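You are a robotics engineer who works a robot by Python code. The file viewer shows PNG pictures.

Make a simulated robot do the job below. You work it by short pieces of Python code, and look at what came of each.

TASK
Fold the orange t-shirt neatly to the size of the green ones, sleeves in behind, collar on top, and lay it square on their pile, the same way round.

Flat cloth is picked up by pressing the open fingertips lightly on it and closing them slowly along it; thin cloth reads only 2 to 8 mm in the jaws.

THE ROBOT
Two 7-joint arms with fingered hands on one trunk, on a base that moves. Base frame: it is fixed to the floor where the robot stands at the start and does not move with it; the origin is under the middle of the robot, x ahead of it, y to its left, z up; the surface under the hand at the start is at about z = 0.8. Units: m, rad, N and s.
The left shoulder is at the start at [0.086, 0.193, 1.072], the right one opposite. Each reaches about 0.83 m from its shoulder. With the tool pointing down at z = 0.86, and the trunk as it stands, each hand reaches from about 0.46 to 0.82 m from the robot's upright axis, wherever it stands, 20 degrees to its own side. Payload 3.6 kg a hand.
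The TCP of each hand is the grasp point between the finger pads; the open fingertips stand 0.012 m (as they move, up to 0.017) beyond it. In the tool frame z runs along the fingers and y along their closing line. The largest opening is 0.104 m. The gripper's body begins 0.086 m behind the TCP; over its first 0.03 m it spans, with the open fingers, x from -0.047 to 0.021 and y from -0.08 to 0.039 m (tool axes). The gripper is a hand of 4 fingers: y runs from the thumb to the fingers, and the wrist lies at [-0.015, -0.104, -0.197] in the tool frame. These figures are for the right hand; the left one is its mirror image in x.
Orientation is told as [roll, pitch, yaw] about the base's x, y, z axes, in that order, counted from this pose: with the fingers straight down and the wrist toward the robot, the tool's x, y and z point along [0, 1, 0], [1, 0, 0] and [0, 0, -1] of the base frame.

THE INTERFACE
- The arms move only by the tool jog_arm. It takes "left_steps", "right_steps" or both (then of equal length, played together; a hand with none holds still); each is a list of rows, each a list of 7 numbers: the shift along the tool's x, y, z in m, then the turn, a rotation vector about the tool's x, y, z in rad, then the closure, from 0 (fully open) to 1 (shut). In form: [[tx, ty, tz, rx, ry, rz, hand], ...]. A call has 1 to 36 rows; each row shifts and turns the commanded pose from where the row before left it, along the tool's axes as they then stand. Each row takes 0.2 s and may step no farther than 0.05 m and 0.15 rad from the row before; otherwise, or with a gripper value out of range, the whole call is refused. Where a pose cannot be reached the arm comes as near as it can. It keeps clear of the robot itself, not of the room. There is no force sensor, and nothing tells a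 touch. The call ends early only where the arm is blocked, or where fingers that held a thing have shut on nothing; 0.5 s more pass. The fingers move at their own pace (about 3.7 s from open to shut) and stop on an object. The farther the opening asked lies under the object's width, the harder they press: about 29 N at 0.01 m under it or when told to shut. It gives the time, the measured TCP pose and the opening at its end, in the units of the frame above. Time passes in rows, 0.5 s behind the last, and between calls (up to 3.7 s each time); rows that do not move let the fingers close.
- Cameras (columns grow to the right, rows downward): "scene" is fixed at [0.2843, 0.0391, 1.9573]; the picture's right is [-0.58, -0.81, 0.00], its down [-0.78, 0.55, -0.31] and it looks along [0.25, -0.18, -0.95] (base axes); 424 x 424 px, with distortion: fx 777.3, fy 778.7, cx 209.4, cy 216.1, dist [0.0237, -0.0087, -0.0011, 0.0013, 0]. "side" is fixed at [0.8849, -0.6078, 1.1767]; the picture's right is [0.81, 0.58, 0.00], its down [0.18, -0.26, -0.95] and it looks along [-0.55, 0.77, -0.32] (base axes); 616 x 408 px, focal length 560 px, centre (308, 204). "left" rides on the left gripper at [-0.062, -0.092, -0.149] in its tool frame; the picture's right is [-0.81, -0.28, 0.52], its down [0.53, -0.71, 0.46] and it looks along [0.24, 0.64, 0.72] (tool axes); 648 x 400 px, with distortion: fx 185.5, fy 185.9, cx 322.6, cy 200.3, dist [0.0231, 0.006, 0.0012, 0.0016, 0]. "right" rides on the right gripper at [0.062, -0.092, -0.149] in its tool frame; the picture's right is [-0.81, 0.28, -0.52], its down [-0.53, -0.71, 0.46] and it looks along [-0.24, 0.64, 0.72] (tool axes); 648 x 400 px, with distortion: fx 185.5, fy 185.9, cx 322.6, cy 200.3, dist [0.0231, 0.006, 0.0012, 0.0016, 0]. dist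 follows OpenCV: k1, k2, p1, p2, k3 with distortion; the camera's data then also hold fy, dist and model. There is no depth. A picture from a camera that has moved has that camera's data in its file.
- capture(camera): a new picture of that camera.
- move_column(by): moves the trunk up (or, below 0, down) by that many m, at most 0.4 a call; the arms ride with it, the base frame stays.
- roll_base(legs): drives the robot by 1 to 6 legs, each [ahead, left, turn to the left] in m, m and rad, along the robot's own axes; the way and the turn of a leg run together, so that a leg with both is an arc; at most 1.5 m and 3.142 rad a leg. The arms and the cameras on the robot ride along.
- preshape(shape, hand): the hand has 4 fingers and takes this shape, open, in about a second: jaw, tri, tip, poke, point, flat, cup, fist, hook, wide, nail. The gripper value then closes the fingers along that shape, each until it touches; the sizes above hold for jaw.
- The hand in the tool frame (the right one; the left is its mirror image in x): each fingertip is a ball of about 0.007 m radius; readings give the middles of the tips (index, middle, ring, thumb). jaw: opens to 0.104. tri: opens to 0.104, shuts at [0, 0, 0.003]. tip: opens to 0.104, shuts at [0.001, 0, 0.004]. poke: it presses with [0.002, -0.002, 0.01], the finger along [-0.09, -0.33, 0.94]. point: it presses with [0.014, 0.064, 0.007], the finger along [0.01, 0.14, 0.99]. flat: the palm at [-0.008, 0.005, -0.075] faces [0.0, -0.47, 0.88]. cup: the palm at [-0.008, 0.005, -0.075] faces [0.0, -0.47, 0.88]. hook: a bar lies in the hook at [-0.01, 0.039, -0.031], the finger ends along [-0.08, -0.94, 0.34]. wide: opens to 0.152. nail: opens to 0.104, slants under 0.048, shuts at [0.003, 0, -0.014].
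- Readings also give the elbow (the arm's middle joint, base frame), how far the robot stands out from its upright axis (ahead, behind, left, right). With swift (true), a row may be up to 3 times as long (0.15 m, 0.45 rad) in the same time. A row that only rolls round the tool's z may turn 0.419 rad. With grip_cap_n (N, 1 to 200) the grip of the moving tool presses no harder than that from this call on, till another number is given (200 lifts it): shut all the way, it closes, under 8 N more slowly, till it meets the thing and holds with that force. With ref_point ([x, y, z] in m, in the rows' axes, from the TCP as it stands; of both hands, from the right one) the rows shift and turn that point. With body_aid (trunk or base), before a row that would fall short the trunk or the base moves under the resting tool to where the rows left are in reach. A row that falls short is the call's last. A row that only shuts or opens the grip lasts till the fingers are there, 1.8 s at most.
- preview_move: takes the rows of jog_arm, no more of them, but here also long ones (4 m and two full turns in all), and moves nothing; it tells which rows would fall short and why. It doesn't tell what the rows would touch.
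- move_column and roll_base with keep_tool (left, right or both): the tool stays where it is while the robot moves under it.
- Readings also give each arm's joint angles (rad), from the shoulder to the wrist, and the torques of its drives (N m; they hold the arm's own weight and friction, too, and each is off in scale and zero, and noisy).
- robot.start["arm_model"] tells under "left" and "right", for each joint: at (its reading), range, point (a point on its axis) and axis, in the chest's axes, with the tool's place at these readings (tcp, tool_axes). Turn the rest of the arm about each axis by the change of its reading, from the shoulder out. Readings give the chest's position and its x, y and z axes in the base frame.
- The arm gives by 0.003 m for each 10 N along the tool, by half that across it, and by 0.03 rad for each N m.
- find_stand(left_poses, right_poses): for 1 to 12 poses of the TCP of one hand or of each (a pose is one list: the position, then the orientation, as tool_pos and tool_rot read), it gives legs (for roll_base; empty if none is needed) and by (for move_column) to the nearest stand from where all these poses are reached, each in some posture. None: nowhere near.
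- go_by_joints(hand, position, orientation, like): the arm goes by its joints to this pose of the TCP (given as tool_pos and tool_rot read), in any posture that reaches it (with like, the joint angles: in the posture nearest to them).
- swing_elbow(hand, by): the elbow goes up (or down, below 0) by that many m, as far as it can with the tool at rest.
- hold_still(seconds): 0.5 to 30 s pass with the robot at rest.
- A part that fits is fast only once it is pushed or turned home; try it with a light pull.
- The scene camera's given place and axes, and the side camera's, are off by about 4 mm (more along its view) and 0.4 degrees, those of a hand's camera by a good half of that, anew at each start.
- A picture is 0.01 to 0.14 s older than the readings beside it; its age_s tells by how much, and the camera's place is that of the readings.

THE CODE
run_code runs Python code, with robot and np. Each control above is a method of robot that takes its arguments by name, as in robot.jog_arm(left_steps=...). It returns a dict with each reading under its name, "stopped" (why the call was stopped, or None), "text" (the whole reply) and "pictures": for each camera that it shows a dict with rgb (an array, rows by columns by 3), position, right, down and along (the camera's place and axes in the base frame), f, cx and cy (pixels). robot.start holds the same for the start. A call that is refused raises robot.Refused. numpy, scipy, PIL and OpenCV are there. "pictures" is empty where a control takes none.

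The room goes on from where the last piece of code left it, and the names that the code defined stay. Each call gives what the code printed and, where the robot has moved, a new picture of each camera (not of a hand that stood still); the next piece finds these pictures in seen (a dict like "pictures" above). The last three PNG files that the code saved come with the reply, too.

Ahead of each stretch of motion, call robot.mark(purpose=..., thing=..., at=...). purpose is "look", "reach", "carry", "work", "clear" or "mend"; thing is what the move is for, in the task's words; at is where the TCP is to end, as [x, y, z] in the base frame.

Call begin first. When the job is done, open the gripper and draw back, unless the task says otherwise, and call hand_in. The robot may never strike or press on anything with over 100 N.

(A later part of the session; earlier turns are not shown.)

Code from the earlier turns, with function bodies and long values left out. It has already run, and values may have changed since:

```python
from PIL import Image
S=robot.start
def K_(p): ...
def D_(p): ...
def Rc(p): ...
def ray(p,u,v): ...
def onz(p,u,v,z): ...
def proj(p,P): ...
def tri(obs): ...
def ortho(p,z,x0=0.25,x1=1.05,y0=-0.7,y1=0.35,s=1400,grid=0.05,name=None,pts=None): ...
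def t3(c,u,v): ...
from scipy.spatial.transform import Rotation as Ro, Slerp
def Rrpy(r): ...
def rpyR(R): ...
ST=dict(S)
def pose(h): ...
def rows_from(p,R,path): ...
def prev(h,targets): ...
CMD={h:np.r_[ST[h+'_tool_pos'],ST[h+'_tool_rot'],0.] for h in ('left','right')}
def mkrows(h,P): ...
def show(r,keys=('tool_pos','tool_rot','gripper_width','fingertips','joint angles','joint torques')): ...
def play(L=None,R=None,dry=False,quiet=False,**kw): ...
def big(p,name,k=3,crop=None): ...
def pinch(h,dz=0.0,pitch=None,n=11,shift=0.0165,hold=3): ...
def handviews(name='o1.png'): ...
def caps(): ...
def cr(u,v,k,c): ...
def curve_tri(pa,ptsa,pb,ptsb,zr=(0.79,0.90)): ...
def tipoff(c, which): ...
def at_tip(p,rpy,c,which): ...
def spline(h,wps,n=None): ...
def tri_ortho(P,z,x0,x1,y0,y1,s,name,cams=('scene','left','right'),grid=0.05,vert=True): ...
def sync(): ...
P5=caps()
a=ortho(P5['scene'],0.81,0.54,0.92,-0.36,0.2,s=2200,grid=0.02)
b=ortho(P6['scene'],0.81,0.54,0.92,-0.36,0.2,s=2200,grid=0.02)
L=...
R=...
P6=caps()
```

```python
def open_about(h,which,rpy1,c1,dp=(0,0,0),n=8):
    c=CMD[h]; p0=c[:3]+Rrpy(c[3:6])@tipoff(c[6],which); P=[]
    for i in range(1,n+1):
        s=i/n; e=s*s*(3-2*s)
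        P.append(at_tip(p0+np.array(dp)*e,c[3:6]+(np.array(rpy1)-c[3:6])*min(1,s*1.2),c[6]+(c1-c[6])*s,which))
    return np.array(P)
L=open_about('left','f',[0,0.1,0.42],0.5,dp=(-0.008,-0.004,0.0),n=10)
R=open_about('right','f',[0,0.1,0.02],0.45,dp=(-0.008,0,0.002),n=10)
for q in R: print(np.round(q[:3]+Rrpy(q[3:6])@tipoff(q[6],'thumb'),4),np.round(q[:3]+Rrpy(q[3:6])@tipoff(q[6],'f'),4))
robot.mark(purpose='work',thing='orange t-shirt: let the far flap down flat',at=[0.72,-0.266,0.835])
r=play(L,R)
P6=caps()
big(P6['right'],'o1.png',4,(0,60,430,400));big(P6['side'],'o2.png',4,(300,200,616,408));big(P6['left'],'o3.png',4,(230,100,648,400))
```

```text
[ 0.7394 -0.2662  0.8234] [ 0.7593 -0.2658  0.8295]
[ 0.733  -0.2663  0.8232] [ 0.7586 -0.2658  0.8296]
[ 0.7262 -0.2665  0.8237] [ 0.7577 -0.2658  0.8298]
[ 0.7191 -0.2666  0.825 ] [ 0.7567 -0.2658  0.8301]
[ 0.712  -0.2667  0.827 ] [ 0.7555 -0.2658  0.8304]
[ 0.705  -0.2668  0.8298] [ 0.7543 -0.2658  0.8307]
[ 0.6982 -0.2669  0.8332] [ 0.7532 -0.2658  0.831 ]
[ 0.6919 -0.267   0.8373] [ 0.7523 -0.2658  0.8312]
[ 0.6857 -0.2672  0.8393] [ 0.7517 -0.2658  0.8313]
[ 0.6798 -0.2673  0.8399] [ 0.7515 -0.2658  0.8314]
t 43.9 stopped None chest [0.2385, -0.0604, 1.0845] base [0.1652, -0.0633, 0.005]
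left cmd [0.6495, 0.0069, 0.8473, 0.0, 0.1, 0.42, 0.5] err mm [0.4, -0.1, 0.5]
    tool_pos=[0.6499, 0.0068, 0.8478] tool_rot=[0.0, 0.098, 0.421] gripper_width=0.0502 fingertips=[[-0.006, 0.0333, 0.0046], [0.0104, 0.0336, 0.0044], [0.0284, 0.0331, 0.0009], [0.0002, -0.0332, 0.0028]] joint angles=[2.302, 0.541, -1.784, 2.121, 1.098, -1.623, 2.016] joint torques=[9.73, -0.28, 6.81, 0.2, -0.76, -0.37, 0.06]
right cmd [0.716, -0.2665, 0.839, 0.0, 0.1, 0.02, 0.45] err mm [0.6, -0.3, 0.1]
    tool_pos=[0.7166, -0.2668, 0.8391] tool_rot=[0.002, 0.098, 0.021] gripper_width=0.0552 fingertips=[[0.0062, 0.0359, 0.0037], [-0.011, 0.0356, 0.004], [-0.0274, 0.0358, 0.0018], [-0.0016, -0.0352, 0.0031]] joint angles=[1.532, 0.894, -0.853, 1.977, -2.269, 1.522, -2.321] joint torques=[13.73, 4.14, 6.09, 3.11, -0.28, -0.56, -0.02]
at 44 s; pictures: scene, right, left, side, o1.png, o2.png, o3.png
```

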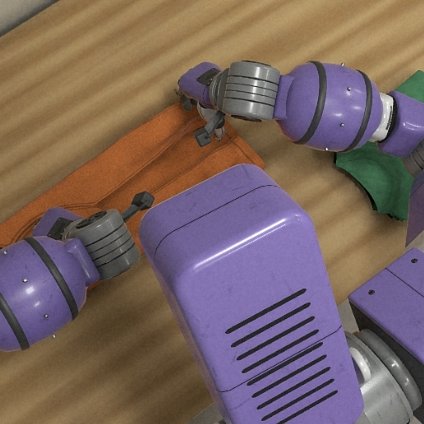

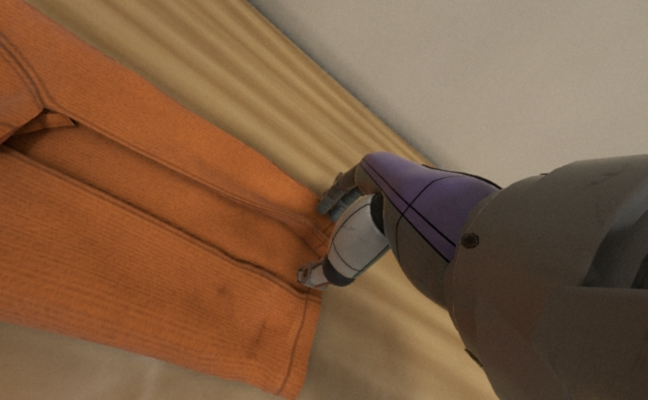

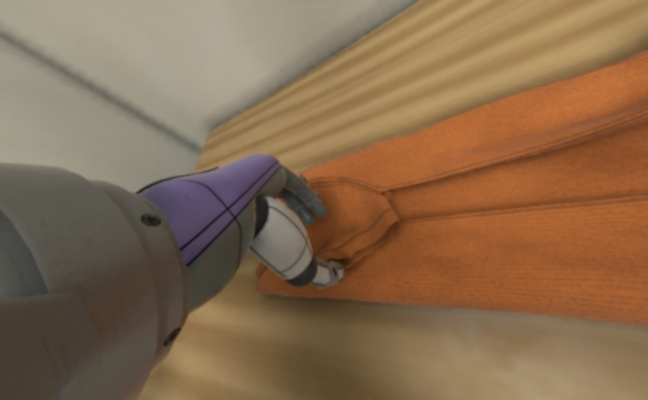

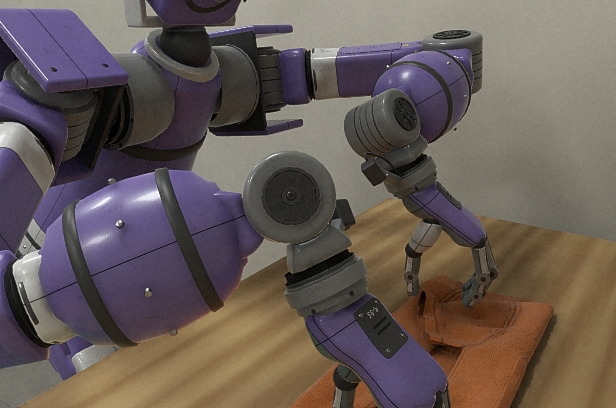

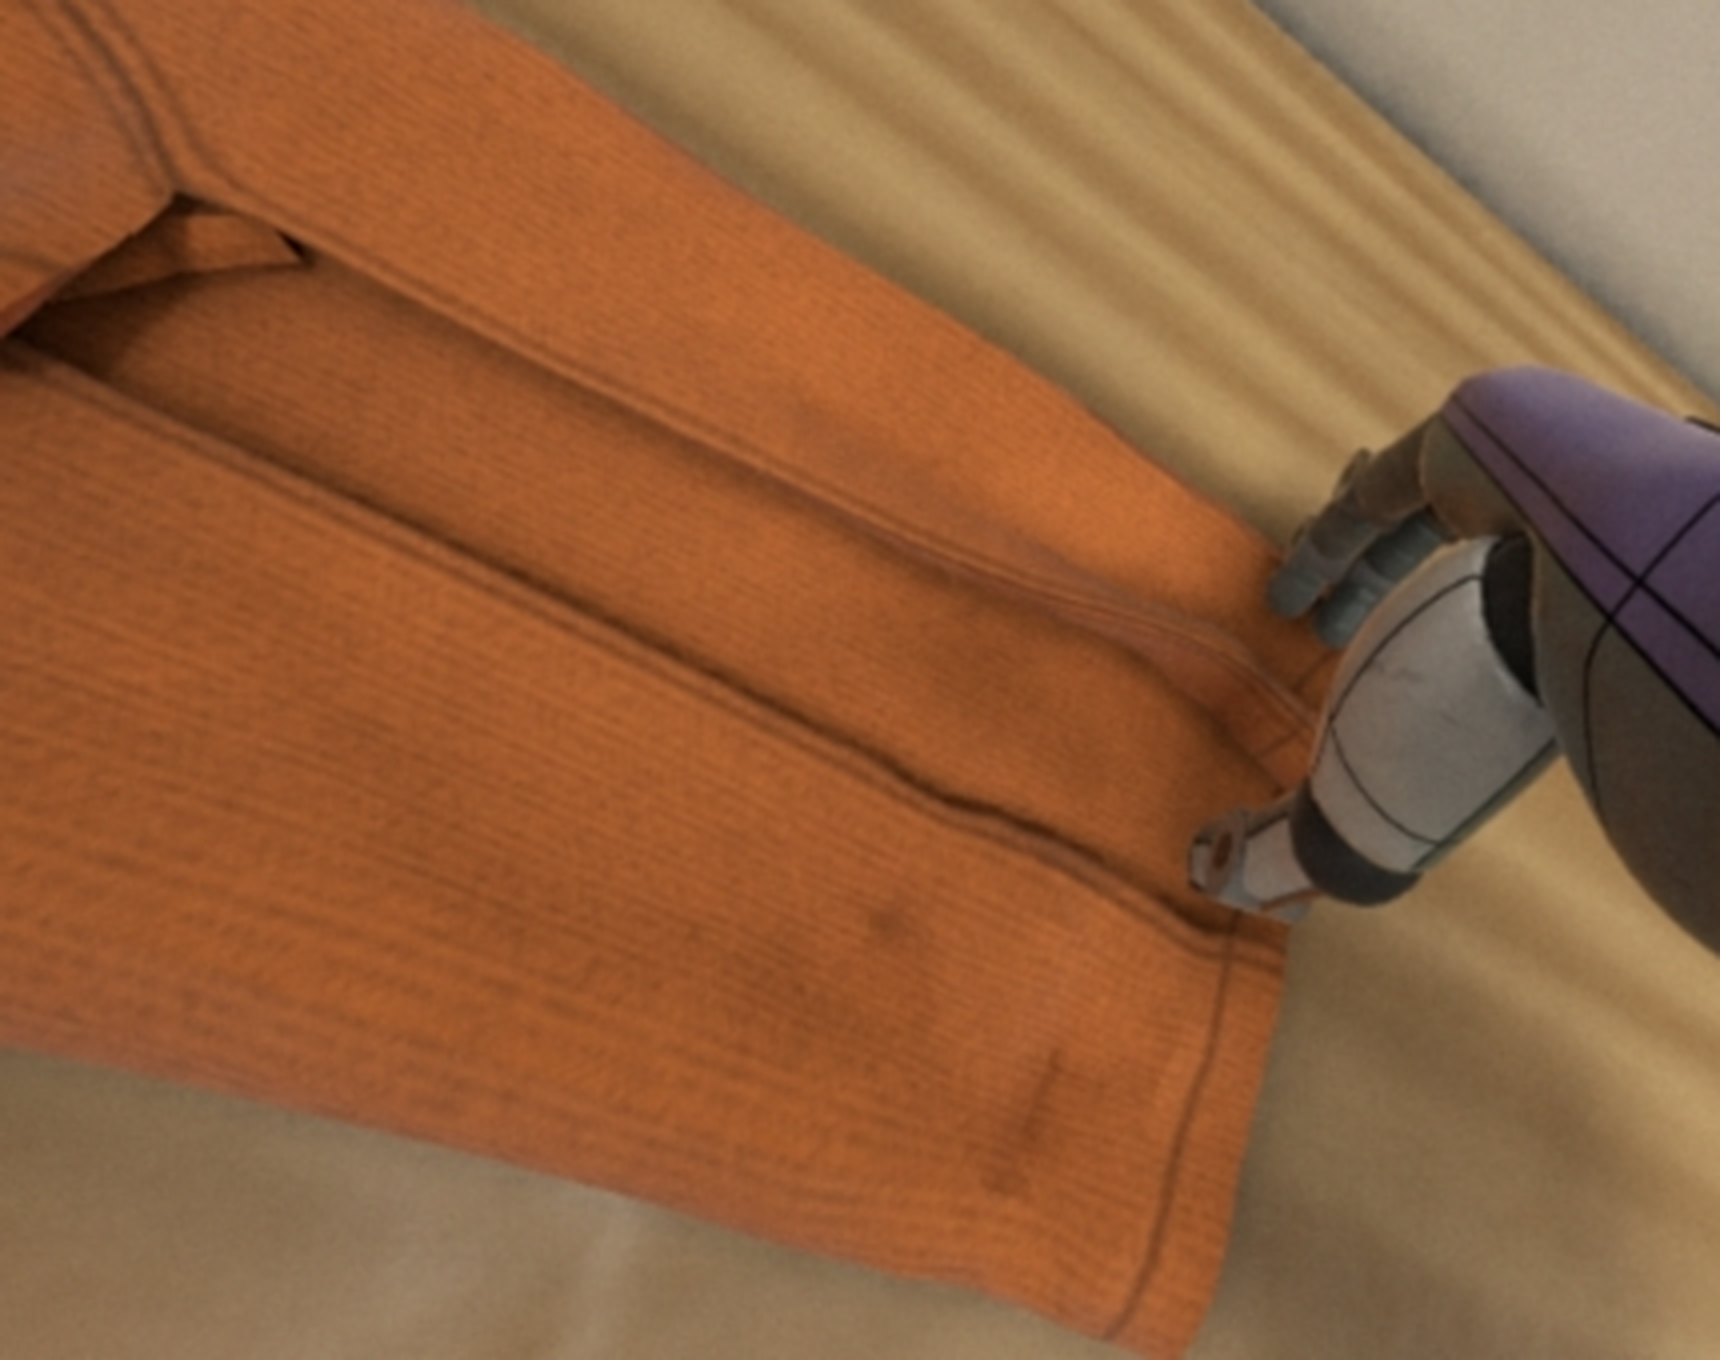

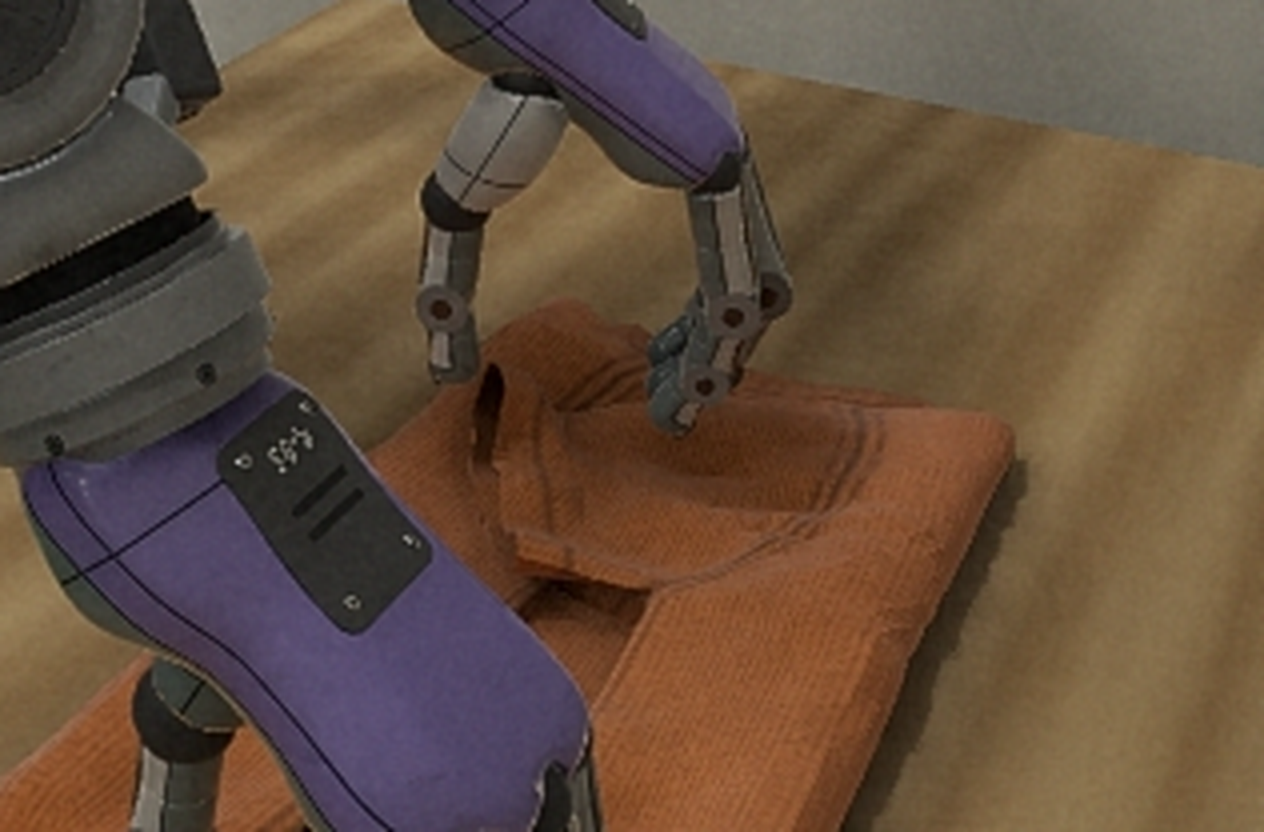

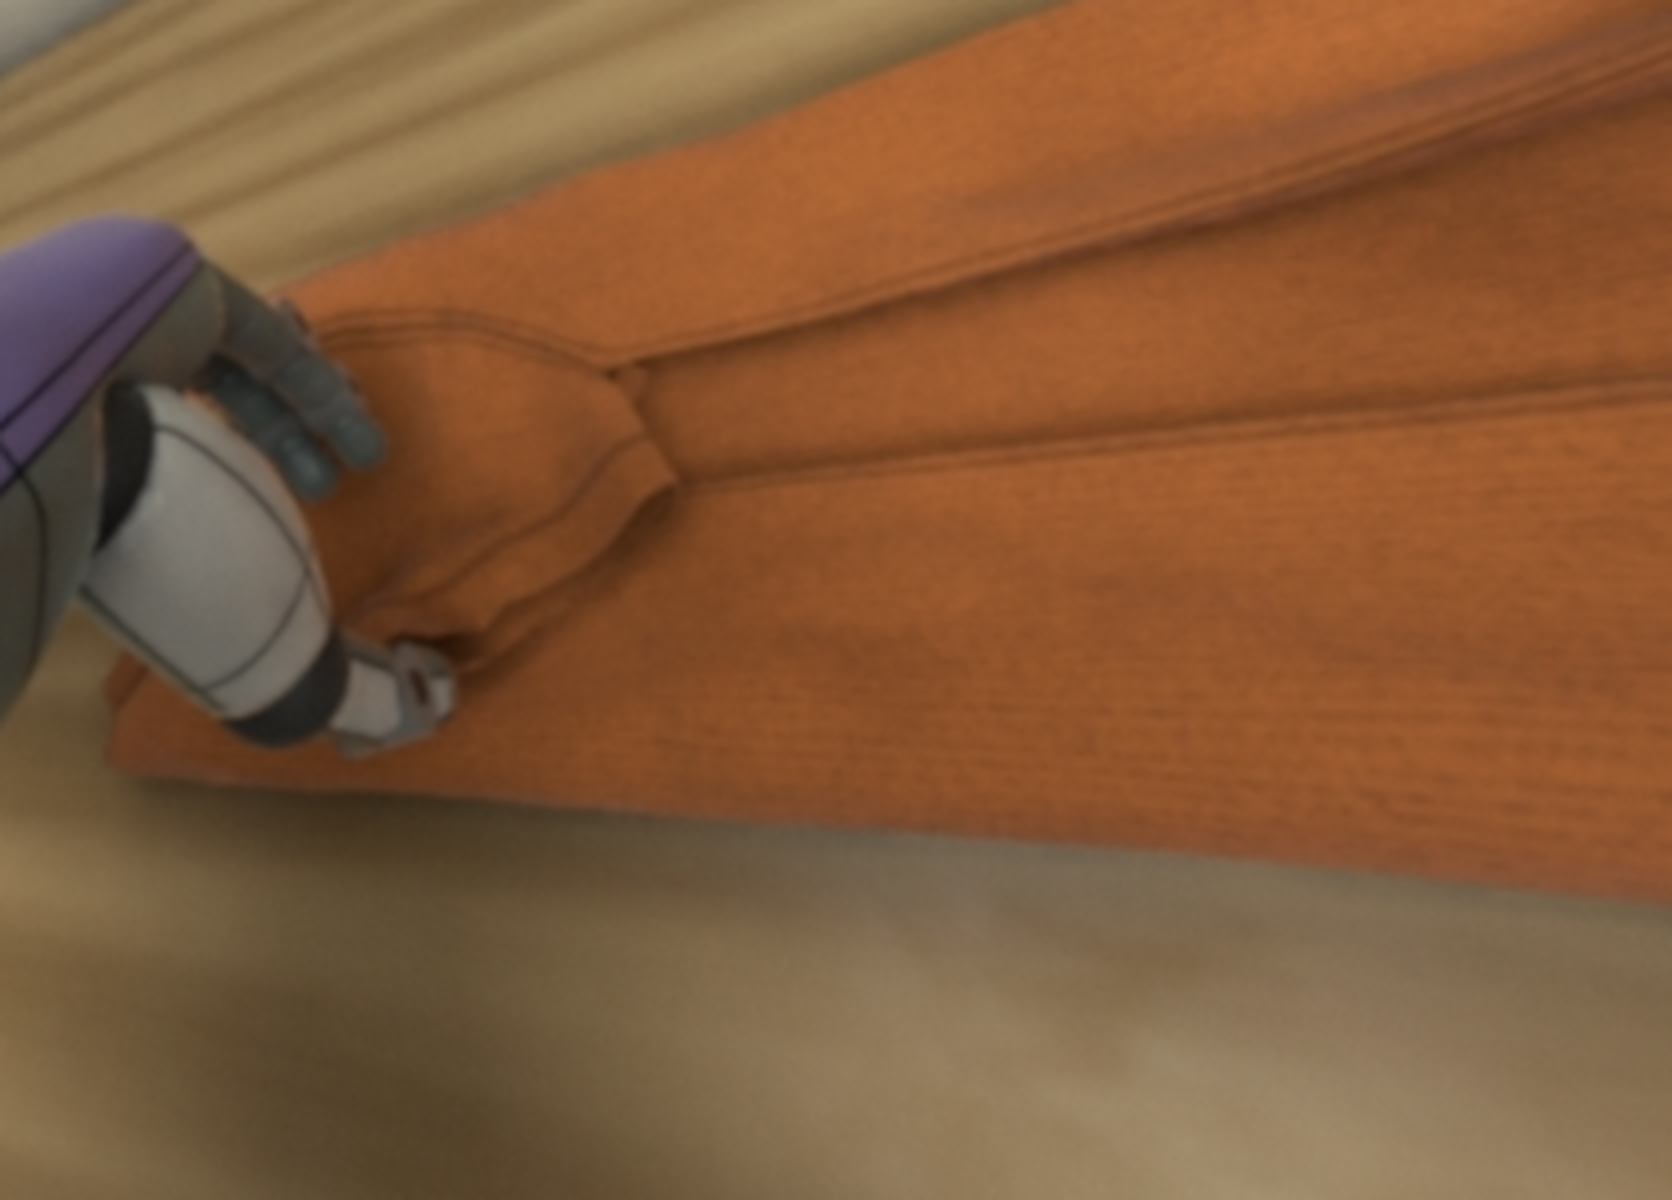

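```python
from scipy.optimize import least_squares
AM=S['arm_model']
def chest(): return np.array(ST['chest position']),np.array(ST['chest axes']).T
def fk(h,q,ch=None):
    m=AM[h]; c,C=ch or chest(); R=np.eye(3); t=np.zeros(3); pts=[]
    for i in range(7):
        p=np.array(m['point'][i]); pts.append(R@p+t)
        Ri=Ro.from_rotvec(np.array(m['axis'][i])/np.linalg.norm(m['axis'][i])*(q[i]-m['at'][i])).as_matrix()
        t=R@(p-Ri@p)+t; R=R@Ri
    return c+C@(R@np.array(m['tcp'])+t), C@R@np.array(m['tool_axes']).T, np.array([c+C@p for p in pts])
for h in AM:
    p,R,pts=fk(h,ST[h+'_joint angles']); print(h,p.round(4),ST[h+'_tool_pos'],rpyR(R).round(3),pts[3].round(3),ST[h+'_elbow'])
def ik(h,t,q0,w=0.01,ch=None):
    lo,hi=np.array(AM[h]['range']).T; Rt=Rrpy(t[3:6]); q0=np.clip(q0,lo+1e-3,hi-1e-3)
    def f(q):
        p,R,_=fk(h,q,ch); return np.r_[p-t[:3],0.3*Ro.from_matrix(R.T@Rt).as_rotvec(),w*(q-q0)]
    s=least_squares(f,q0,bounds=(lo,hi)); p,R,pts=fk(h,s.x,ch)
    return s.x,np.linalg.norm(f(s.x)[:6]),pts
def chain(h,ts,q):
    for t in ts:
        q,e,pts=ik(h,np.array(t,float),q); print(np.round(t,3),'q',q.round(2),'e',round(e,4),'elbow',pts[3].round(2),'wrist',pts[5].round(2))
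    return q
qr=np.array(ST['right_joint angles']); qf=qr.copy(); qf[4]+=np.pi; qf[5]*=-1; qf[6]+=np.pi
print('flip',qf,fk('right',qf)[0],rpyR(fk('right',qf)[1]))
H=np.pi/2
for xr,xl in ((0.63,0.745),(0.745,0.63)):
    print('R x',xr); chain('right',[[xr,-0.28,0.86,0,0,0.8],[xr,-0.28,0.812,0,0,H],[xr,-0.09,1.0,0,0,H],[xr,0.11,0.85,0,0.3,H]],qf)
    print('L x',xl); chain('left',[[xl,-0.15,0.86,0,0,-0.5],[xl,-0.28,0.812,0,0,-H],[xl,-0.09,1.0,0,0,-H],[xl,0.11,0.85,0,-0.3,-H]],np.array(ST['left_joint angles']))
```

```text
left [0.6495 0.007  0.8474] [0.6499, 0.0068, 0.8478] [0.002 0.097 0.42 ] [0.535 0.269 1.105] [0.535, 0.269, 1.105]
right [ 0.7164 -0.2669  0.8387] [0.7166, -0.2668, 0.8391] [0.002 0.099 0.02 ] [ 0.438 -0.482  0.963] [0.438, -0.482, 0.963]
flip [ 1.532       0.894      -0.853       1.977       0.87259265 -1.522
  0.82059265] [ 0.71638103 -0.26685965  0.83878978] [0.0017443  0.09888419 0.0203682 ]
R x 0.63
[ 0.63 -0.28  0.86  0.    0.    0.8 ] q [ 1.35  1.27 -0.69  2.17  1.44 -1.12 -0.01] e 0.0011 elbow [ 0.35 -0.55  1.01] wrist [ 0.57 -0.36  1.06]
[ 0.63  -0.28   0.812  0.     0.     1.571] q [ 1.35  1.05 -0.7   1.82  1.77 -1.41 -0.99] e 0.0008 elbow [ 0.39 -0.51  0.96] wrist [ 0.64 -0.38  1.01]
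[ 0.63  -0.09   1.     0.     0.     1.571] q [ 1.93  0.55 -0.83  1.83  1.74 -1.6  -0.31] e 0.0005 elbow [ 0.53 -0.4   1.03] wrist [ 0.65 -0.19  1.2 ]
[0.63  0.11  0.85  0.    0.3   1.571] q [ 1.92 -0.08 -1.27  1.35  1.33 -1.48 -0.21] e 0.0006 elbow [ 0.56 -0.2   1.01] wrist [0.64 0.07 1.07]
L x 0.745
[ 0.745 -0.15   0.86   0.     0.    -0.5  ] q [ 2.26  0.25 -1.75  1.6   1.11 -1.02  1.03] e 0.0011 elbow [0.56 0.18 1.1 ] wrist [ 0.66 -0.09  1.06]
[ 0.745 -0.28   0.812  0.     0.    -1.571] q [ 1.95 -0.26 -1.3   0.62  1.64 -1.1  -0.83] e 0.0048 elbow [0.54 0.02 1.02] wrist [ 0.75 -0.17  1.01]
[ 0.745 -0.09   1.     0.     0.    -1.571] q [ 2.18  0.28 -1.14  1.16  1.81 -1.47 -0.66] e 0.0006 elbow [0.56 0.19 1.09] wrist [0.76 0.01 1.2 ]
[ 0.745  0.11   0.85   0.    -0.3   -1.571] q [ 1.7   0.76 -0.94  1.21  2.05 -1.41 -1.27] e 0.0005 elbow [0.48 0.33 0.98] wrist [0.76 0.27 1.01]
R x 0.745
[ 0.745 -0.28   0.86   0.     0.     0.8  ] q [ 1.51  0.89 -0.68  1.69  1.34 -1.32 -0.24] e 0.0009 elbow [ 0.44 -0.48  0.96] wrist [ 0.68 -0.36  1.06]
[ 0.745 -0.28   0.812  0.     0.     1.571] q [ 1.58  0.68 -0.69  1.23  1.59 -1.62 -1.21] e 0.001 elbow [ 0.48 -0.44  0.95] wrist [ 0.76 -0.38  1.01]
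[ 0.745 -0.09   1.     0.     0.     1.571] q [ 1.99  0.31 -0.76  1.24  1.57 -1.72 -0.68] e 0.0003 elbow [ 0.56 -0.33  1.04] wrist [ 0.76 -0.19  1.2 ]
[0.745 0.11  0.85  0.    0.3   1.571] q [ 2.02 -0.35 -1.09  0.52  1.28 -1.45 -0.77] e 0.0026 elbow [ 0.54 -0.12  1.05] wrist [0.76 0.07 1.07]
L x 0.63
[ 0.63 -0.15  0.86  0.    0.   -0.5 ] q [ 2.32  0.3  -1.77  2.04  0.98 -1.2   1.41] e 0.0005 elbow [0.56 0.2  1.11] wrist [ 0.55 -0.09  1.06]
[ 0.63  -0.28   0.812  0.     0.    -1.571] q [ 1.96 -0.   -1.52  1.39  1.49 -0.95 -0.23] e 0.002 elbow [0.56 0.1  1.01] wrist [ 0.64 -0.18  1.01]
[ 0.63  -0.09   1.     0.     0.    -1.571] q [ 2.2   0.52 -1.22  1.77  1.86 -1.31 -0.29] e 0.0003 elbow [0.54 0.26 1.09] wrist [0.65 0.01 1.2 ]
[ 0.63   0.11   0.85   0.    -0.3   -1.571] q [ 1.66  1.15 -1.13  1.8   2.21 -1.1  -1.18] e 0.0009 elbow [0.39 0.41 1.01] wrist [0.65 0.27 1.01]
at 44 s; pictures: none, as the robot has not moved
```

```python
R=spline('right',[(5,at_tip([0.712,-0.268,0.826],[0,0.15,0.02],0.45,'f')),(7,at_tip([0.70,-0.27,0.835],[0,0.15,0.02],0.45,'f')),(13,[0.68,-0.30,0.93,0,0.0,0.1,0.5])])
L=spline('left',[(5,[0.648,0.003,0.89,0,0.05,0.2,0.52]),(13,[0.635,-0.04,0.93,0,0.0,-0.6,0.56])])
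play(L,R,dry=True)
robot.mark(purpose='clear',thing='orange t-shirt: far flap',at=[0.68,-0.30,0.93])
r=play(L,R)
P7=caps()
tri_ortho(P7,0.812,0.56,0.82,-0.36,0.2,2200,'o1.png',grid=0.02)
big(P7['side'],'o2.png',3,(120,150,616,408))
```

```text
left_steps 13 max step 0.0112 0.137
right_steps 13 max step 0.0212 0.041
every row is in reach
left fingertips at the last pose, as now bent (base frame): [[0.659, -0.064, 0.926], [0.669, -0.05, 0.926], [0.678, -0.036, 0.929], [0.607, -0.021, 0.927]]
right fingertips at the last pose, as now bent (base frame): [[0.715, -0.291, 0.926], [0.717, -0.308, 0.926], [0.719, -0.324, 0.929], [0.644, -0.305, 0.927]]
t 47.0 stopped None chest [0.2387, -0.0604, 1.0826] base [0.1651, -0.0633, 0.005]
left cmd [0.635, -0.04, 0.93, 0.0, 0.0, -0.6, 0.56] err mm [0.5, -0.5, 0.3]
    tool_pos=[0.6355, -0.0405, 0.9303] tool_rot=[0.0, 0.002, -0.602] gripper_width=0.0468 fingertips=[[-0.0059, 0.0301, 0.0029], [0.011, 0.0304, 0.0043], [0.0283, 0.0311, 0.0009], [-0.0003, -0.031, 0.0029]] joint angles=[2.424, 0.712, -1.651, 2.201, 1.25, -1.138, 1.002] joint torques=[8.66, -0.82, 7.14, -1.1, -0.74, 0.07, 0.15]
right cmd [0.68, -0.3, 0.93, 0.0, 0.0, 0.1, 0.5] err mm [0.0, -0.2, 0.6]
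    tool_pos=[0.68, -0.3002, 0.9306] tool_rot=[-0.002, 0.002, 0.103] gripper_width=0.0515 fingertips=[[0.0054, 0.0335, 0.0038], [-0.0112, 0.0332, 0.0047], [-0.0276, 0.0339, 0.0], [0.0006, -0.0339, 0.003]] joint angles=[1.609, 1.093, -0.695, 2.159, -2.051, 1.557, -2.395] joint torques=[11.4, 4.73, 5.81, 1.36, -0.39, -0.57, 0.06]
at 47 s; pictures: scene, right, left, side, o1.png, o2.png
```

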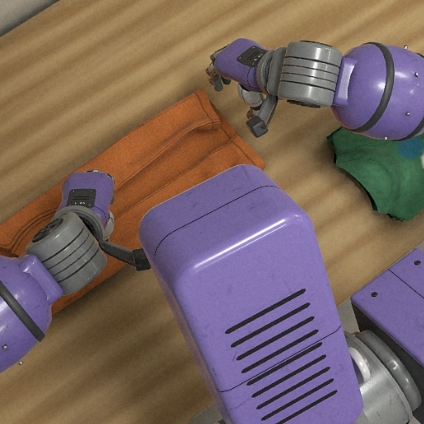

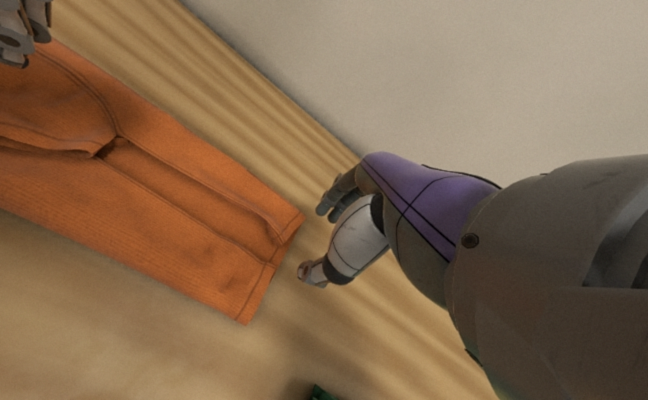

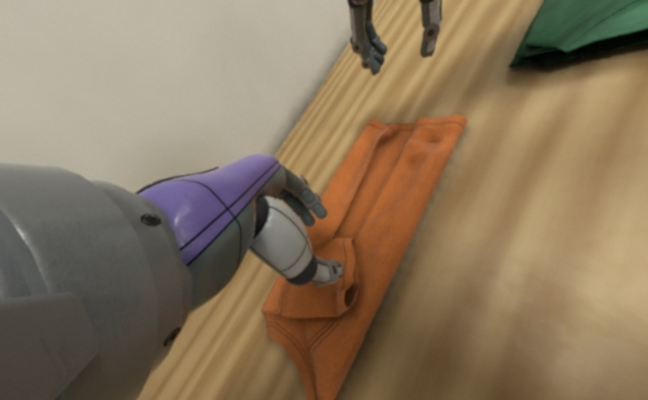

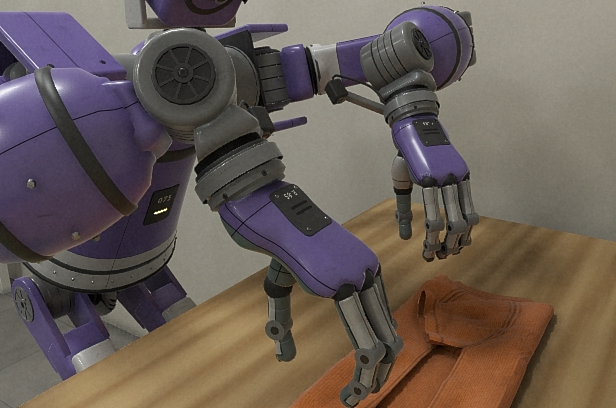

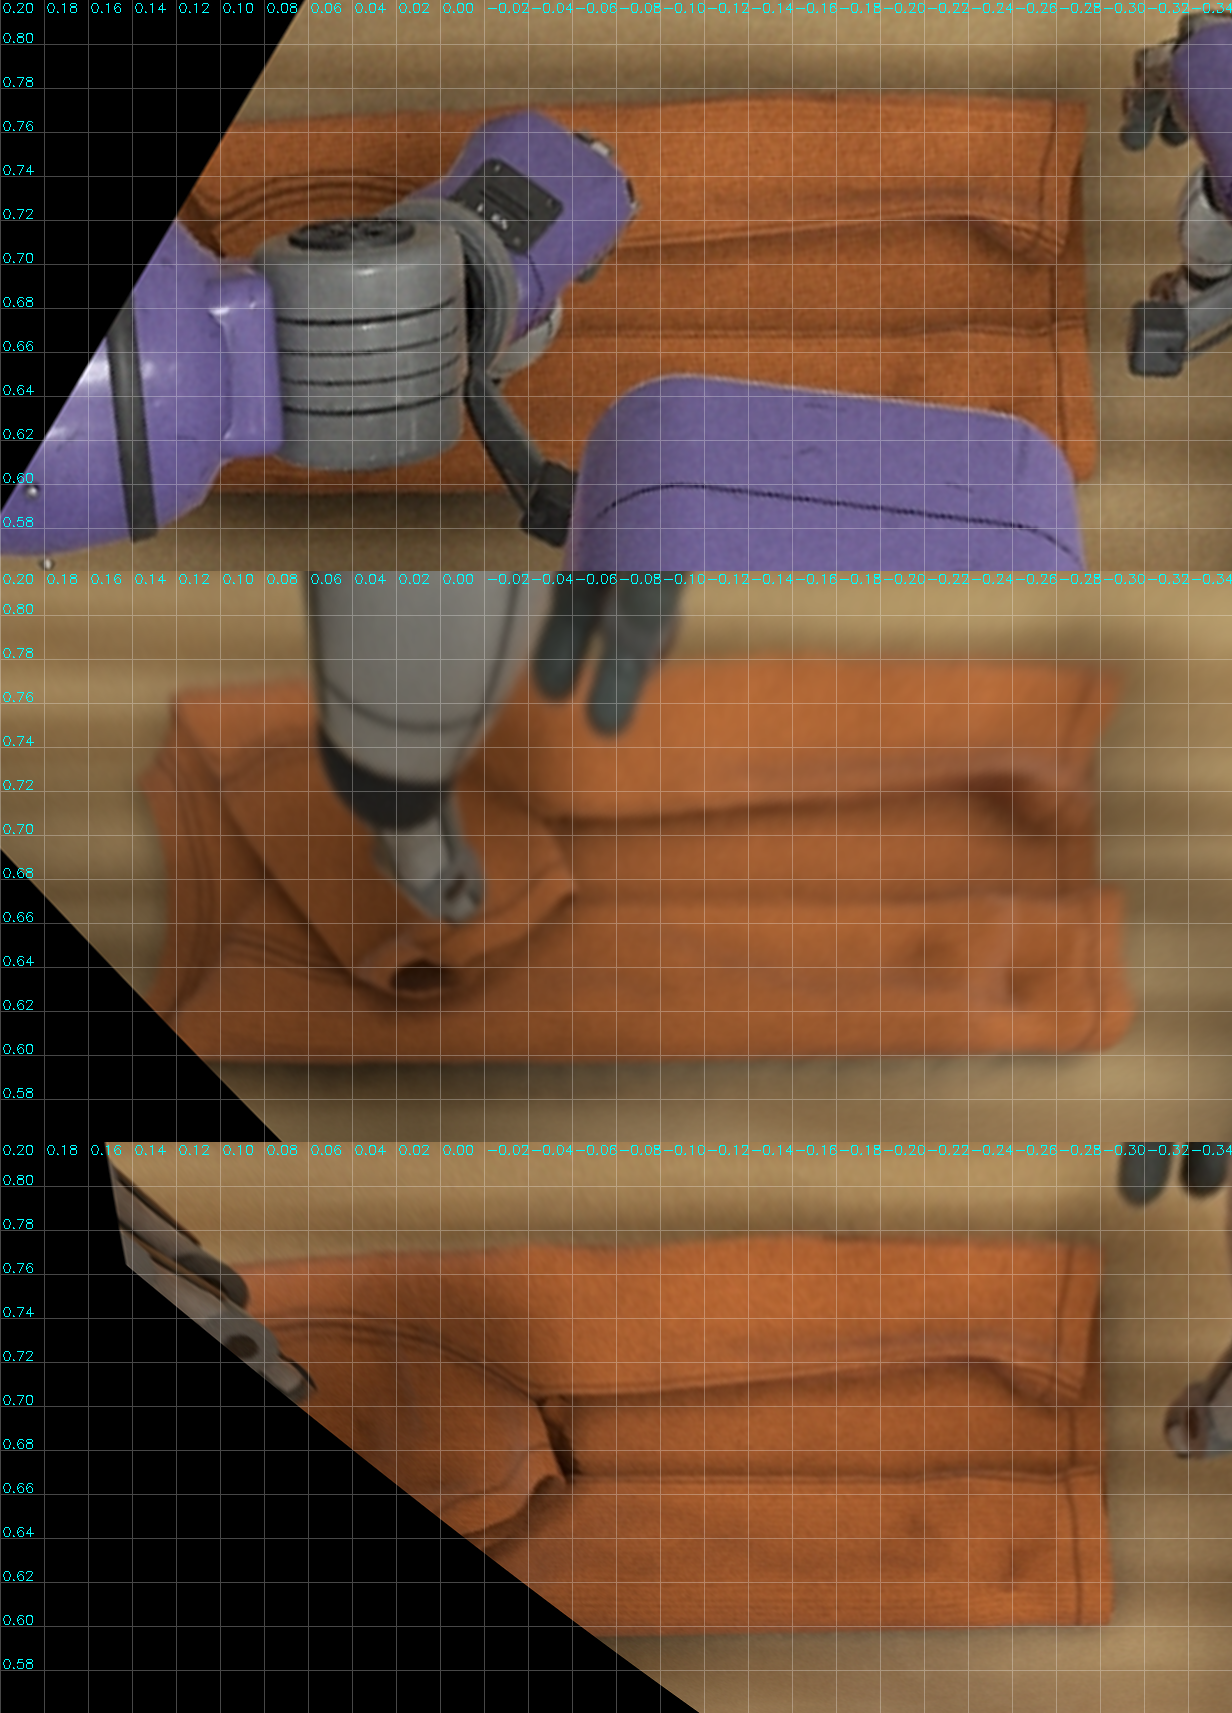

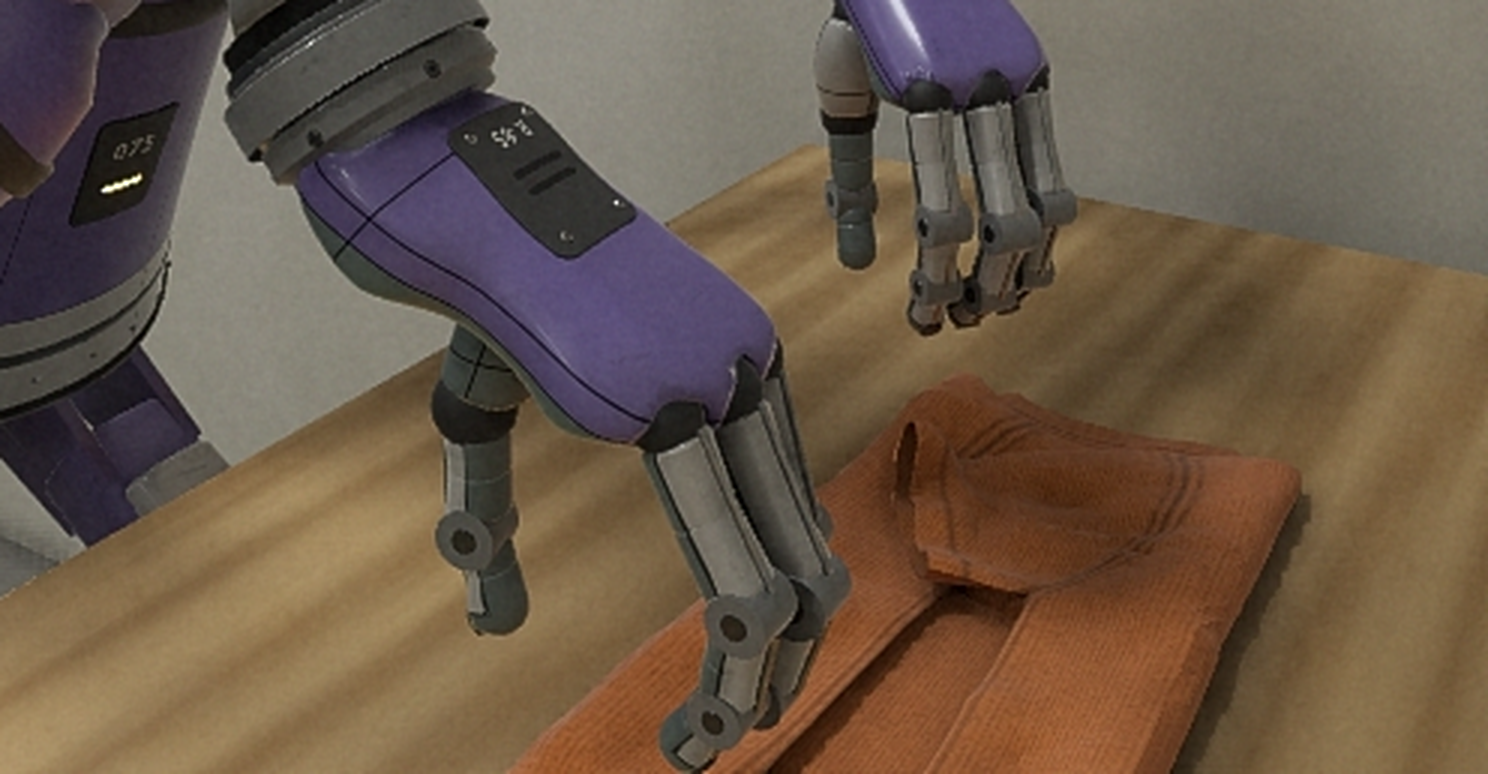

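```python
tR=np.array([0.738,-0.287,0.885,0,-0.07,H])
q1,e,_=ik('right',tR,np.array([1.58,0.68,-0.69,1.23,1.59,-1.62,-1.21]));print(q1.round(2),e)
q0=np.array(ST['right_joint angles'])
for s in np.linspace(0,1,11):
    p,R_,pts=fk('right',q0+(q1-q0)*s); print(round(s,1),p.round(3),'z',R_[:,2].round(2),'wrist',pts[5].round(2))
print(prev('right',[list(tR)]))
```

```text
[ 1.68  0.72 -0.63  1.25  1.69 -1.73 -1.13] 6.960915278000367e-05
0.0 [ 0.68  -0.301  0.93 ] z [-0. -0. -1.] wrist [ 0.58 -0.33  1.13]
0.1 [ 0.675 -0.2    0.966] z [-0.12  0.51 -0.85] wrist [ 0.6  -0.33  1.13]
0.2 [ 0.675 -0.139  1.055] z [-0.23  0.89 -0.4 ] wrist [ 0.62 -0.34  1.13]
0.3 [ 0.703 -0.141  1.164] z [-0.2   0.96  0.2 ] wrist [ 0.64 -0.35  1.13]
0.4 [ 0.763 -0.204  1.243] z [0.02 0.7  0.72] wrist [ 0.66 -0.36  1.12]
0.5 [ 0.839 -0.298  1.253] z [0.36 0.22 0.91] wrist [ 0.68 -0.37  1.12]
0.6 [ 0.904 -0.38   1.187] z [ 0.69 -0.25  0.68] wrist [ 0.69 -0.38  1.11]
0.7 [ 0.929 -0.414  1.073] z [ 0.85 -0.5   0.14] wrist [ 0.71 -0.39  1.1 ]
0.8 [ 0.902 -0.393  0.959] z [ 0.76 -0.46 -0.46] wrist [ 0.73 -0.39  1.1 ]
0.9 [ 0.831 -0.338  0.891] z [ 0.44 -0.21 -0.87] wrist [ 0.74 -0.4   1.09]
1.0 [ 0.738 -0.287  0.885] z [ 0.    0.07 -1.  ] wrist [ 0.75 -0.41  1.07]
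right hand would fall short: row 1 (row 1: joint 7 at its end (1 is at the shoulder); short by 0.05 m and 0.977 rad; another posture of the arm reaches the last pose; with body_aid the robot looks for a place from which the rows are in reach)
right fingertips at the last pose, as now bent (base frame): [[0.732, -0.254, 0.883], [0.749, -0.254, 0.883], [0.766, -0.253, 0.886], [0.738, -0.321, 0.879]]
at 47 s; pictures: scene, side
```

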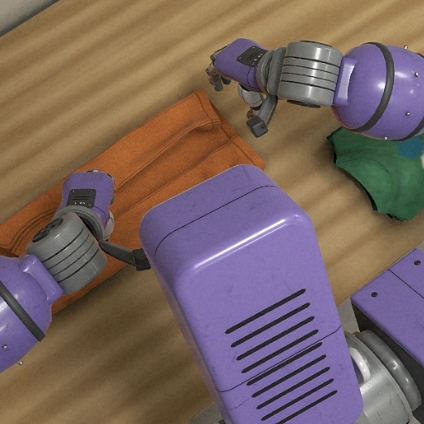

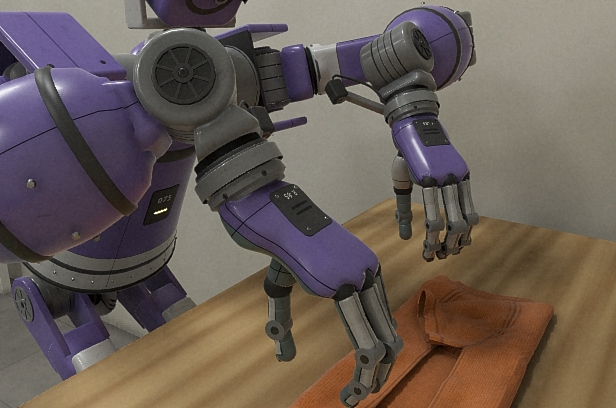

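```python
robot.mark(purpose='reach',thing='orange t-shirt: hem corners',at=[0.738,-0.283,0.812])
try:
    r=robot.go_by_joints(hand='right',position=[0.738,-0.30,0.925],orientation=[0,-0.07,H],like=[1.72,0.78,-0.63,1.3,1.7,-1.75,-1.1]); ST.update(r); 
    CMD['right'][:6]=[0.738,-0.30,0.925,0,-0.07,H]; show(r); print(r['text'][:300])
except robot.Refused as e: print('refused',e)
```

```text
t 52.2 stopped None chest [0.2389, -0.0605, 1.0821] base [0.1651, -0.0633, 0.005]
left cmd [0.635, -0.04, 0.93, 0.0, 0.0, -0.6, 0.56] err mm [0.7, -0.4, 0.7]
    tool_pos=[0.6357, -0.0404, 0.9307] tool_rot=[0.0, 0.002, -0.6] gripper_width=0.0468 fingertips=[[-0.0059, 0.0301, 0.0029], [0.011, 0.0304, 0.0043], [0.0283, 0.0311, 0.0009], [-0.0003, -0.031, 0.0029]] joint angles=[2.428, 0.712, -1.651, 2.199, 1.251, -1.14, 1.002] joint torques=[8.99, -0.23, 7.08, -0.83, -0.73, 0.19, 0.13]
right cmd [0.738, -0.3, 0.925, 0.0, -0.07, 1.5708, 0.5] err mm [0.5, -0.2, -0.2]
    tool_pos=[0.7385, -0.3002, 0.9248] tool_rot=[0.004, -0.07, 1.567] gripper_width=0.0515 fingertips=[[0.0054, 0.0335, 0.0038], [-0.0112, 0.0332, 0.0047], [-0.0276, 0.0339, 0.0], [0.0006, -0.0339, 0.003]] joint angles=[1.787, 0.745, -0.675, 1.213, 1.754, -1.773, -1.11] joint torques=[16.19, 3.45, 5.01, 4.29, 0.58, 0.23, -0.06]
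t: 52.2
left_tool_pos: [0.6357, -0.0404, 0.9307]
left_tool_rot: [0.0, 0.002, -0.6]
left_gripper_width: 0.0468
left_shape: jaw
left_fingertips: [[-0.0059, 0.0301, 0.0029], [0.011, 0.0304, 0.0043], [0.0283, 0.0311, 0.0009], [-0.0003, -0.031, 0.0029]]
left_joint angles: [2.428, 0.712, -1.651, 2.199, 1.
at 52 s; pictures: scene, right, side
```

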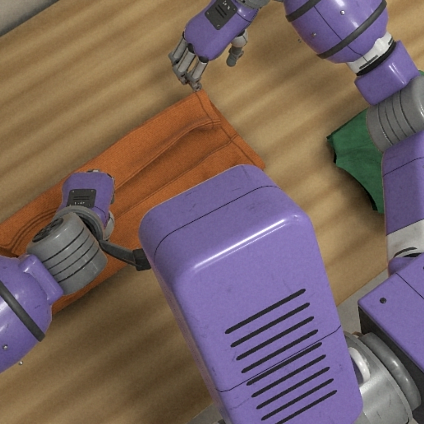

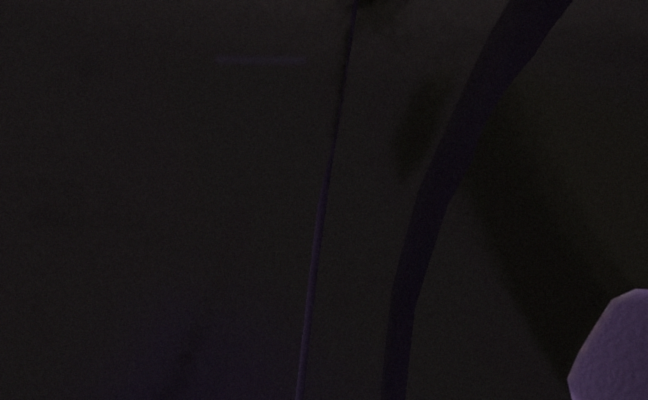

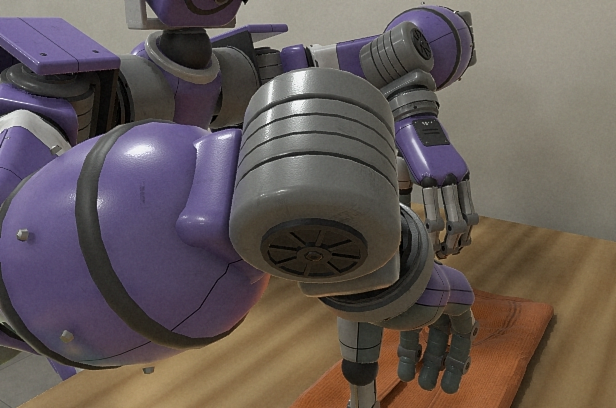

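```python
def camclear(h,q):
    p,R_,pts=fk(h,q); c=p+R_@np.array([0.062 if h=='right' else -0.062,-0.092,-0.149]); a,b=pts[3],pts[5]
    u=(a-b)/np.linalg.norm(a-b); s=(c-b)@u; return round(float(np.linalg.norm(c-b-max(s,0)*u)),3),round(float(s),3)
def ik_el(h,t,q0,ez):
    lo,hi=np.array(AM[h]['range']).T; Rt=Rrpy(t[3:6]); q0=np.clip(q0,lo+1e-3,hi-1e-3)
    def f(q):
        p,R_,pts=fk(h,q); return np.r_[p-t[:3],0.3*Ro.from_matrix(R_.T@Rt).as_rotvec(),0.1*(pts[3][2]-ez),0.001*(q-q0)]
    s=least_squares(f,q0,bounds=(lo,hi)); return s.x,np.linalg.norm(f(s.x)[:6]),fk(h,s.x)[2]
q0=np.array(ST['right_joint angles']); print('now',camclear('right',q0),ST['right_elbow'],'left',camclear('left',ST['left_joint angles']))
for t in ([0.738,-0.30,0.925,0,-0.07,H],[0.738,-0.28,0.812,0,-0.07,H],[0.738,-0.28,0.812,0,-0.07,1.3],[0.738,-0.09,0.99,0,0,H],[0.735,0.09,0.86,0,0.2,H],[0.68,-0.07,0.82,0,-0.4,H]):
    for ez in (0.95,1.05,1.15,1.22):
        q,e,pts=ik_el('right',np.array(t),q0,ez); print(np.round(t,2),ez,q.round(2),round(e,4),pts[3].round(2),camclear('right',q))
```

```text
now (0.029, 0.087) [0.489, -0.451, 1.002] left (0.092, -0.064)
[ 0.74 -0.3   0.92  0.   -0.07  1.57] 0.95 [ 1.66  0.55 -0.27  1.22  1.44 -2.01 -1.1 ] 0.0002 [ 0.51 -0.41  0.96] (0.013, 0.091)
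[ 0.74 -0.3   0.92  0.   -0.07  1.57] 1.05 [ 2.02  0.87 -1.15  1.22  2.05 -1.57 -1.18] 0.0 [ 0.48 -0.47  1.05] (0.043, 0.081)
[ 0.74 -0.3   0.92  0.   -0.07  1.57] 1.15 [ 2.58  0.84 -2.16  1.22  2.64 -1.28 -1.46] 0.0 [ 0.47 -0.47  1.15] (0.062, 0.067)
[ 0.74 -0.3   0.92  0.   -0.07  1.57] 1.22 [ 2.72  0.76 -2.44  1.22  2.86 -1.23 -1.59] 0.0004 [ 0.47 -0.45  1.18] (0.067, 0.062)
[ 0.74 -0.28  0.81  0.   -0.07  1.57] 0.95 [ 1.57  0.72 -0.7   1.24  1.69 -1.59 -1.23] 0.0 [ 0.47 -0.45  0.95] (0.044, 0.081)
[ 0.74 -0.28  0.81  0.   -0.07  1.57] 1.05 [ 2.08  0.87 -1.65  1.24  2.28 -1.21 -1.4 ] 0.0 [ 0.48 -0.47  1.05] (0.068, 0.061)
[ 0.74 -0.28  0.81  0.   -0.07  1.57] 1.15 [ 2.48  0.74 -2.41  1.24  2.86 -1.03 -1.71] 0.0003 [ 0.5  -0.45  1.12] (0.079, 0.046)
[ 0.74 -0.28  0.81  0.   -0.07  1.57] 1.22 [ 2.48  0.74 -2.41  1.25  2.86 -1.02 -1.7 ] 0.0011 [ 0.5  -0.45  1.13] (0.08, 0.045)
[ 0.74 -0.28  0.81  0.   -0.07  1.3 ] 0.95 [ 1.5   0.83 -0.72  1.43  1.67 -1.37 -0.94] 0.0 [ 0.45 -0.47  0.95] (0.064, 0.066)
[ 0.74 -0.28  0.81  0.   -0.07  1.3 ] 1.05 [ 2.06  0.98 -1.64  1.43  2.16 -0.99 -1.09] 0.0 [ 0.45 -0.5   1.05] (0.08, 0.045)
[ 0.74 -0.28  0.81  0.   -0.07  1.3 ] 1.15 [ 2.57  0.8  -2.49  1.43  2.86 -0.76 -1.5 ] 0.0001 [ 0.48 -0.47  1.14] (0.087, 0.028)
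[ 0.74 -0.28  0.81  0.   -0.07  1.3 ] 1.22 [ 2.58  0.8  -2.5   1.43  2.86 -0.75 -1.5 ] 0.0009 [ 0.48 -0.47  1.14] (0.087, 0.028)
[ 0.74 -0.09  0.99  0.    0.    1.57] 0.95 [ 1.81  0.09 -0.33  1.3   1.18 -2.01 -0.72] 0.0005 [ 0.56 -0.27  0.99] (0.042, 0.082)
[ 0.74 -0.09  0.99  0.    0.    1.57] 1.05 [ 2.04  0.4  -0.92  1.29  1.7  -1.61 -0.67] 0.0 [ 0.55 -0.35  1.05] (0.06, 0.069)
[ 0.74 -0.09  0.99  0.    0.    1.57] 1.15 [ 2.45  0.5  -1.66  1.29  2.26 -1.23 -0.83] 0.0 [ 0.53 -0.38  1.15] (0.072, 0.057)
[ 0.74 -0.09  0.99  0.    0.    1.57] 1.22 [ 2.74  0.41 -2.19  1.29  2.75 -1.05 -1.1 ] 0.0 [ 0.51 -0.35  1.22] (0.076, 0.052)
[0.74 0.09 0.86 0.   0.2  1.57] 0.95 [ 1.72 -0.4  -0.37  0.88  0.55 -1.75 -0.86] 0.0004 [ 0.52 -0.12  0.97] (0.05, 0.077)
[0.74 0.09 0.86 0.   0.2  1.57] 1.05 [ 2.08 -0.1  -1.37  0.88  1.62 -1.31 -0.63] 0.0 [ 0.56 -0.19  1.05] (0.075, 0.052)
[0.74 0.09 0.86 0.   0.2  1.57] 1.15 [ 2.48 -0.2  -2.27  0.88  2.69 -0.94 -0.9 ] 0.0001 [ 0.55 -0.17  1.15] (0.083, 0.04)
[0.74 0.09 0.86 0.   0.2  1.57] 1.22 [ 2.53 -0.24 -2.39  0.89  2.86 -0.91 -0.97] 0.001 [ 0.54 -0.16  1.16] (0.083, 0.039)
[ 0.68 -0.07  0.82  0.   -0.4   1.57] 0.95 [ 1.62  0.71 -1.14  1.64  1.99 -0.94 -1.  ] 0.0 [ 0.48 -0.44  0.95] (0.083, 0.039)
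[ 0.68 -0.07  0.82  0.   -0.4   1.57] 1.05 [ 2.11  0.74 -1.83  1.64  2.59 -0.64 -1.36] 0.0 [ 0.5  -0.44  1.05] (0.09, 0.018)
[ 0.68 -0.07  0.82  0.   -0.4   1.57] 1.15 [ 2.26  0.7  -2.05  1.64  2.86 -0.59 -1.56] 0.0009 [ 0.51 -0.43  1.08] (0.091, 0.013)
[ 0.68 -0.07  0.82  0.   -0.4   1.57] 1.22 [ 2.26  0.7  -2.05  1.64  2.86 -0.58 -1.56] 0.0017 [ 0.51 -0.43  1.08] (0.091, 0.012)
at 52 s; pictures: none, as the robot has not moved
```

```python
r=robot.swing_elbow(hand='right',by=0.10); ST.update(r); print(r['stopped'],r['right_elbow'],r['right_joint angles'],camclear('right',r['right_joint angles']))
L=spline('left',[(7,[0.632,-0.20,0.90,0,0.02,-1.25,0.56]),(13,[0.630,-0.282,0.848,0,0.04,-1.55,0.56])])
R=spline('right',[(7,[0.738,-0.287,0.865,0,-0.07,1.55,0.56]),(13,[0.738,-0.281,0.848,0,-0.07,1.55,0.56])])
play(L,R,dry=True)
```

```text
None [0.471, -0.479, 1.097] [2.283, 0.899, -1.634, 1.211, 2.313, -1.41, -1.295] (0.053, 0.075)
left_steps 13 max step 0.0311 0.124
right_steps 13 max step 0.012 0.004
every row is in reach
left fingertips at the last pose, as now bent (base frame): [[0.625, -0.312, 0.843], [0.642, -0.311, 0.843], [0.659, -0.312, 0.846], [0.63, -0.251, 0.847]]
right fingertips at the last pose, as now bent (base frame): [[0.733, -0.248, 0.846], [0.75, -0.248, 0.846], [0.767, -0.248, 0.849], [0.738, -0.315, 0.842]]
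at 54 s; pictures: scene, side
```

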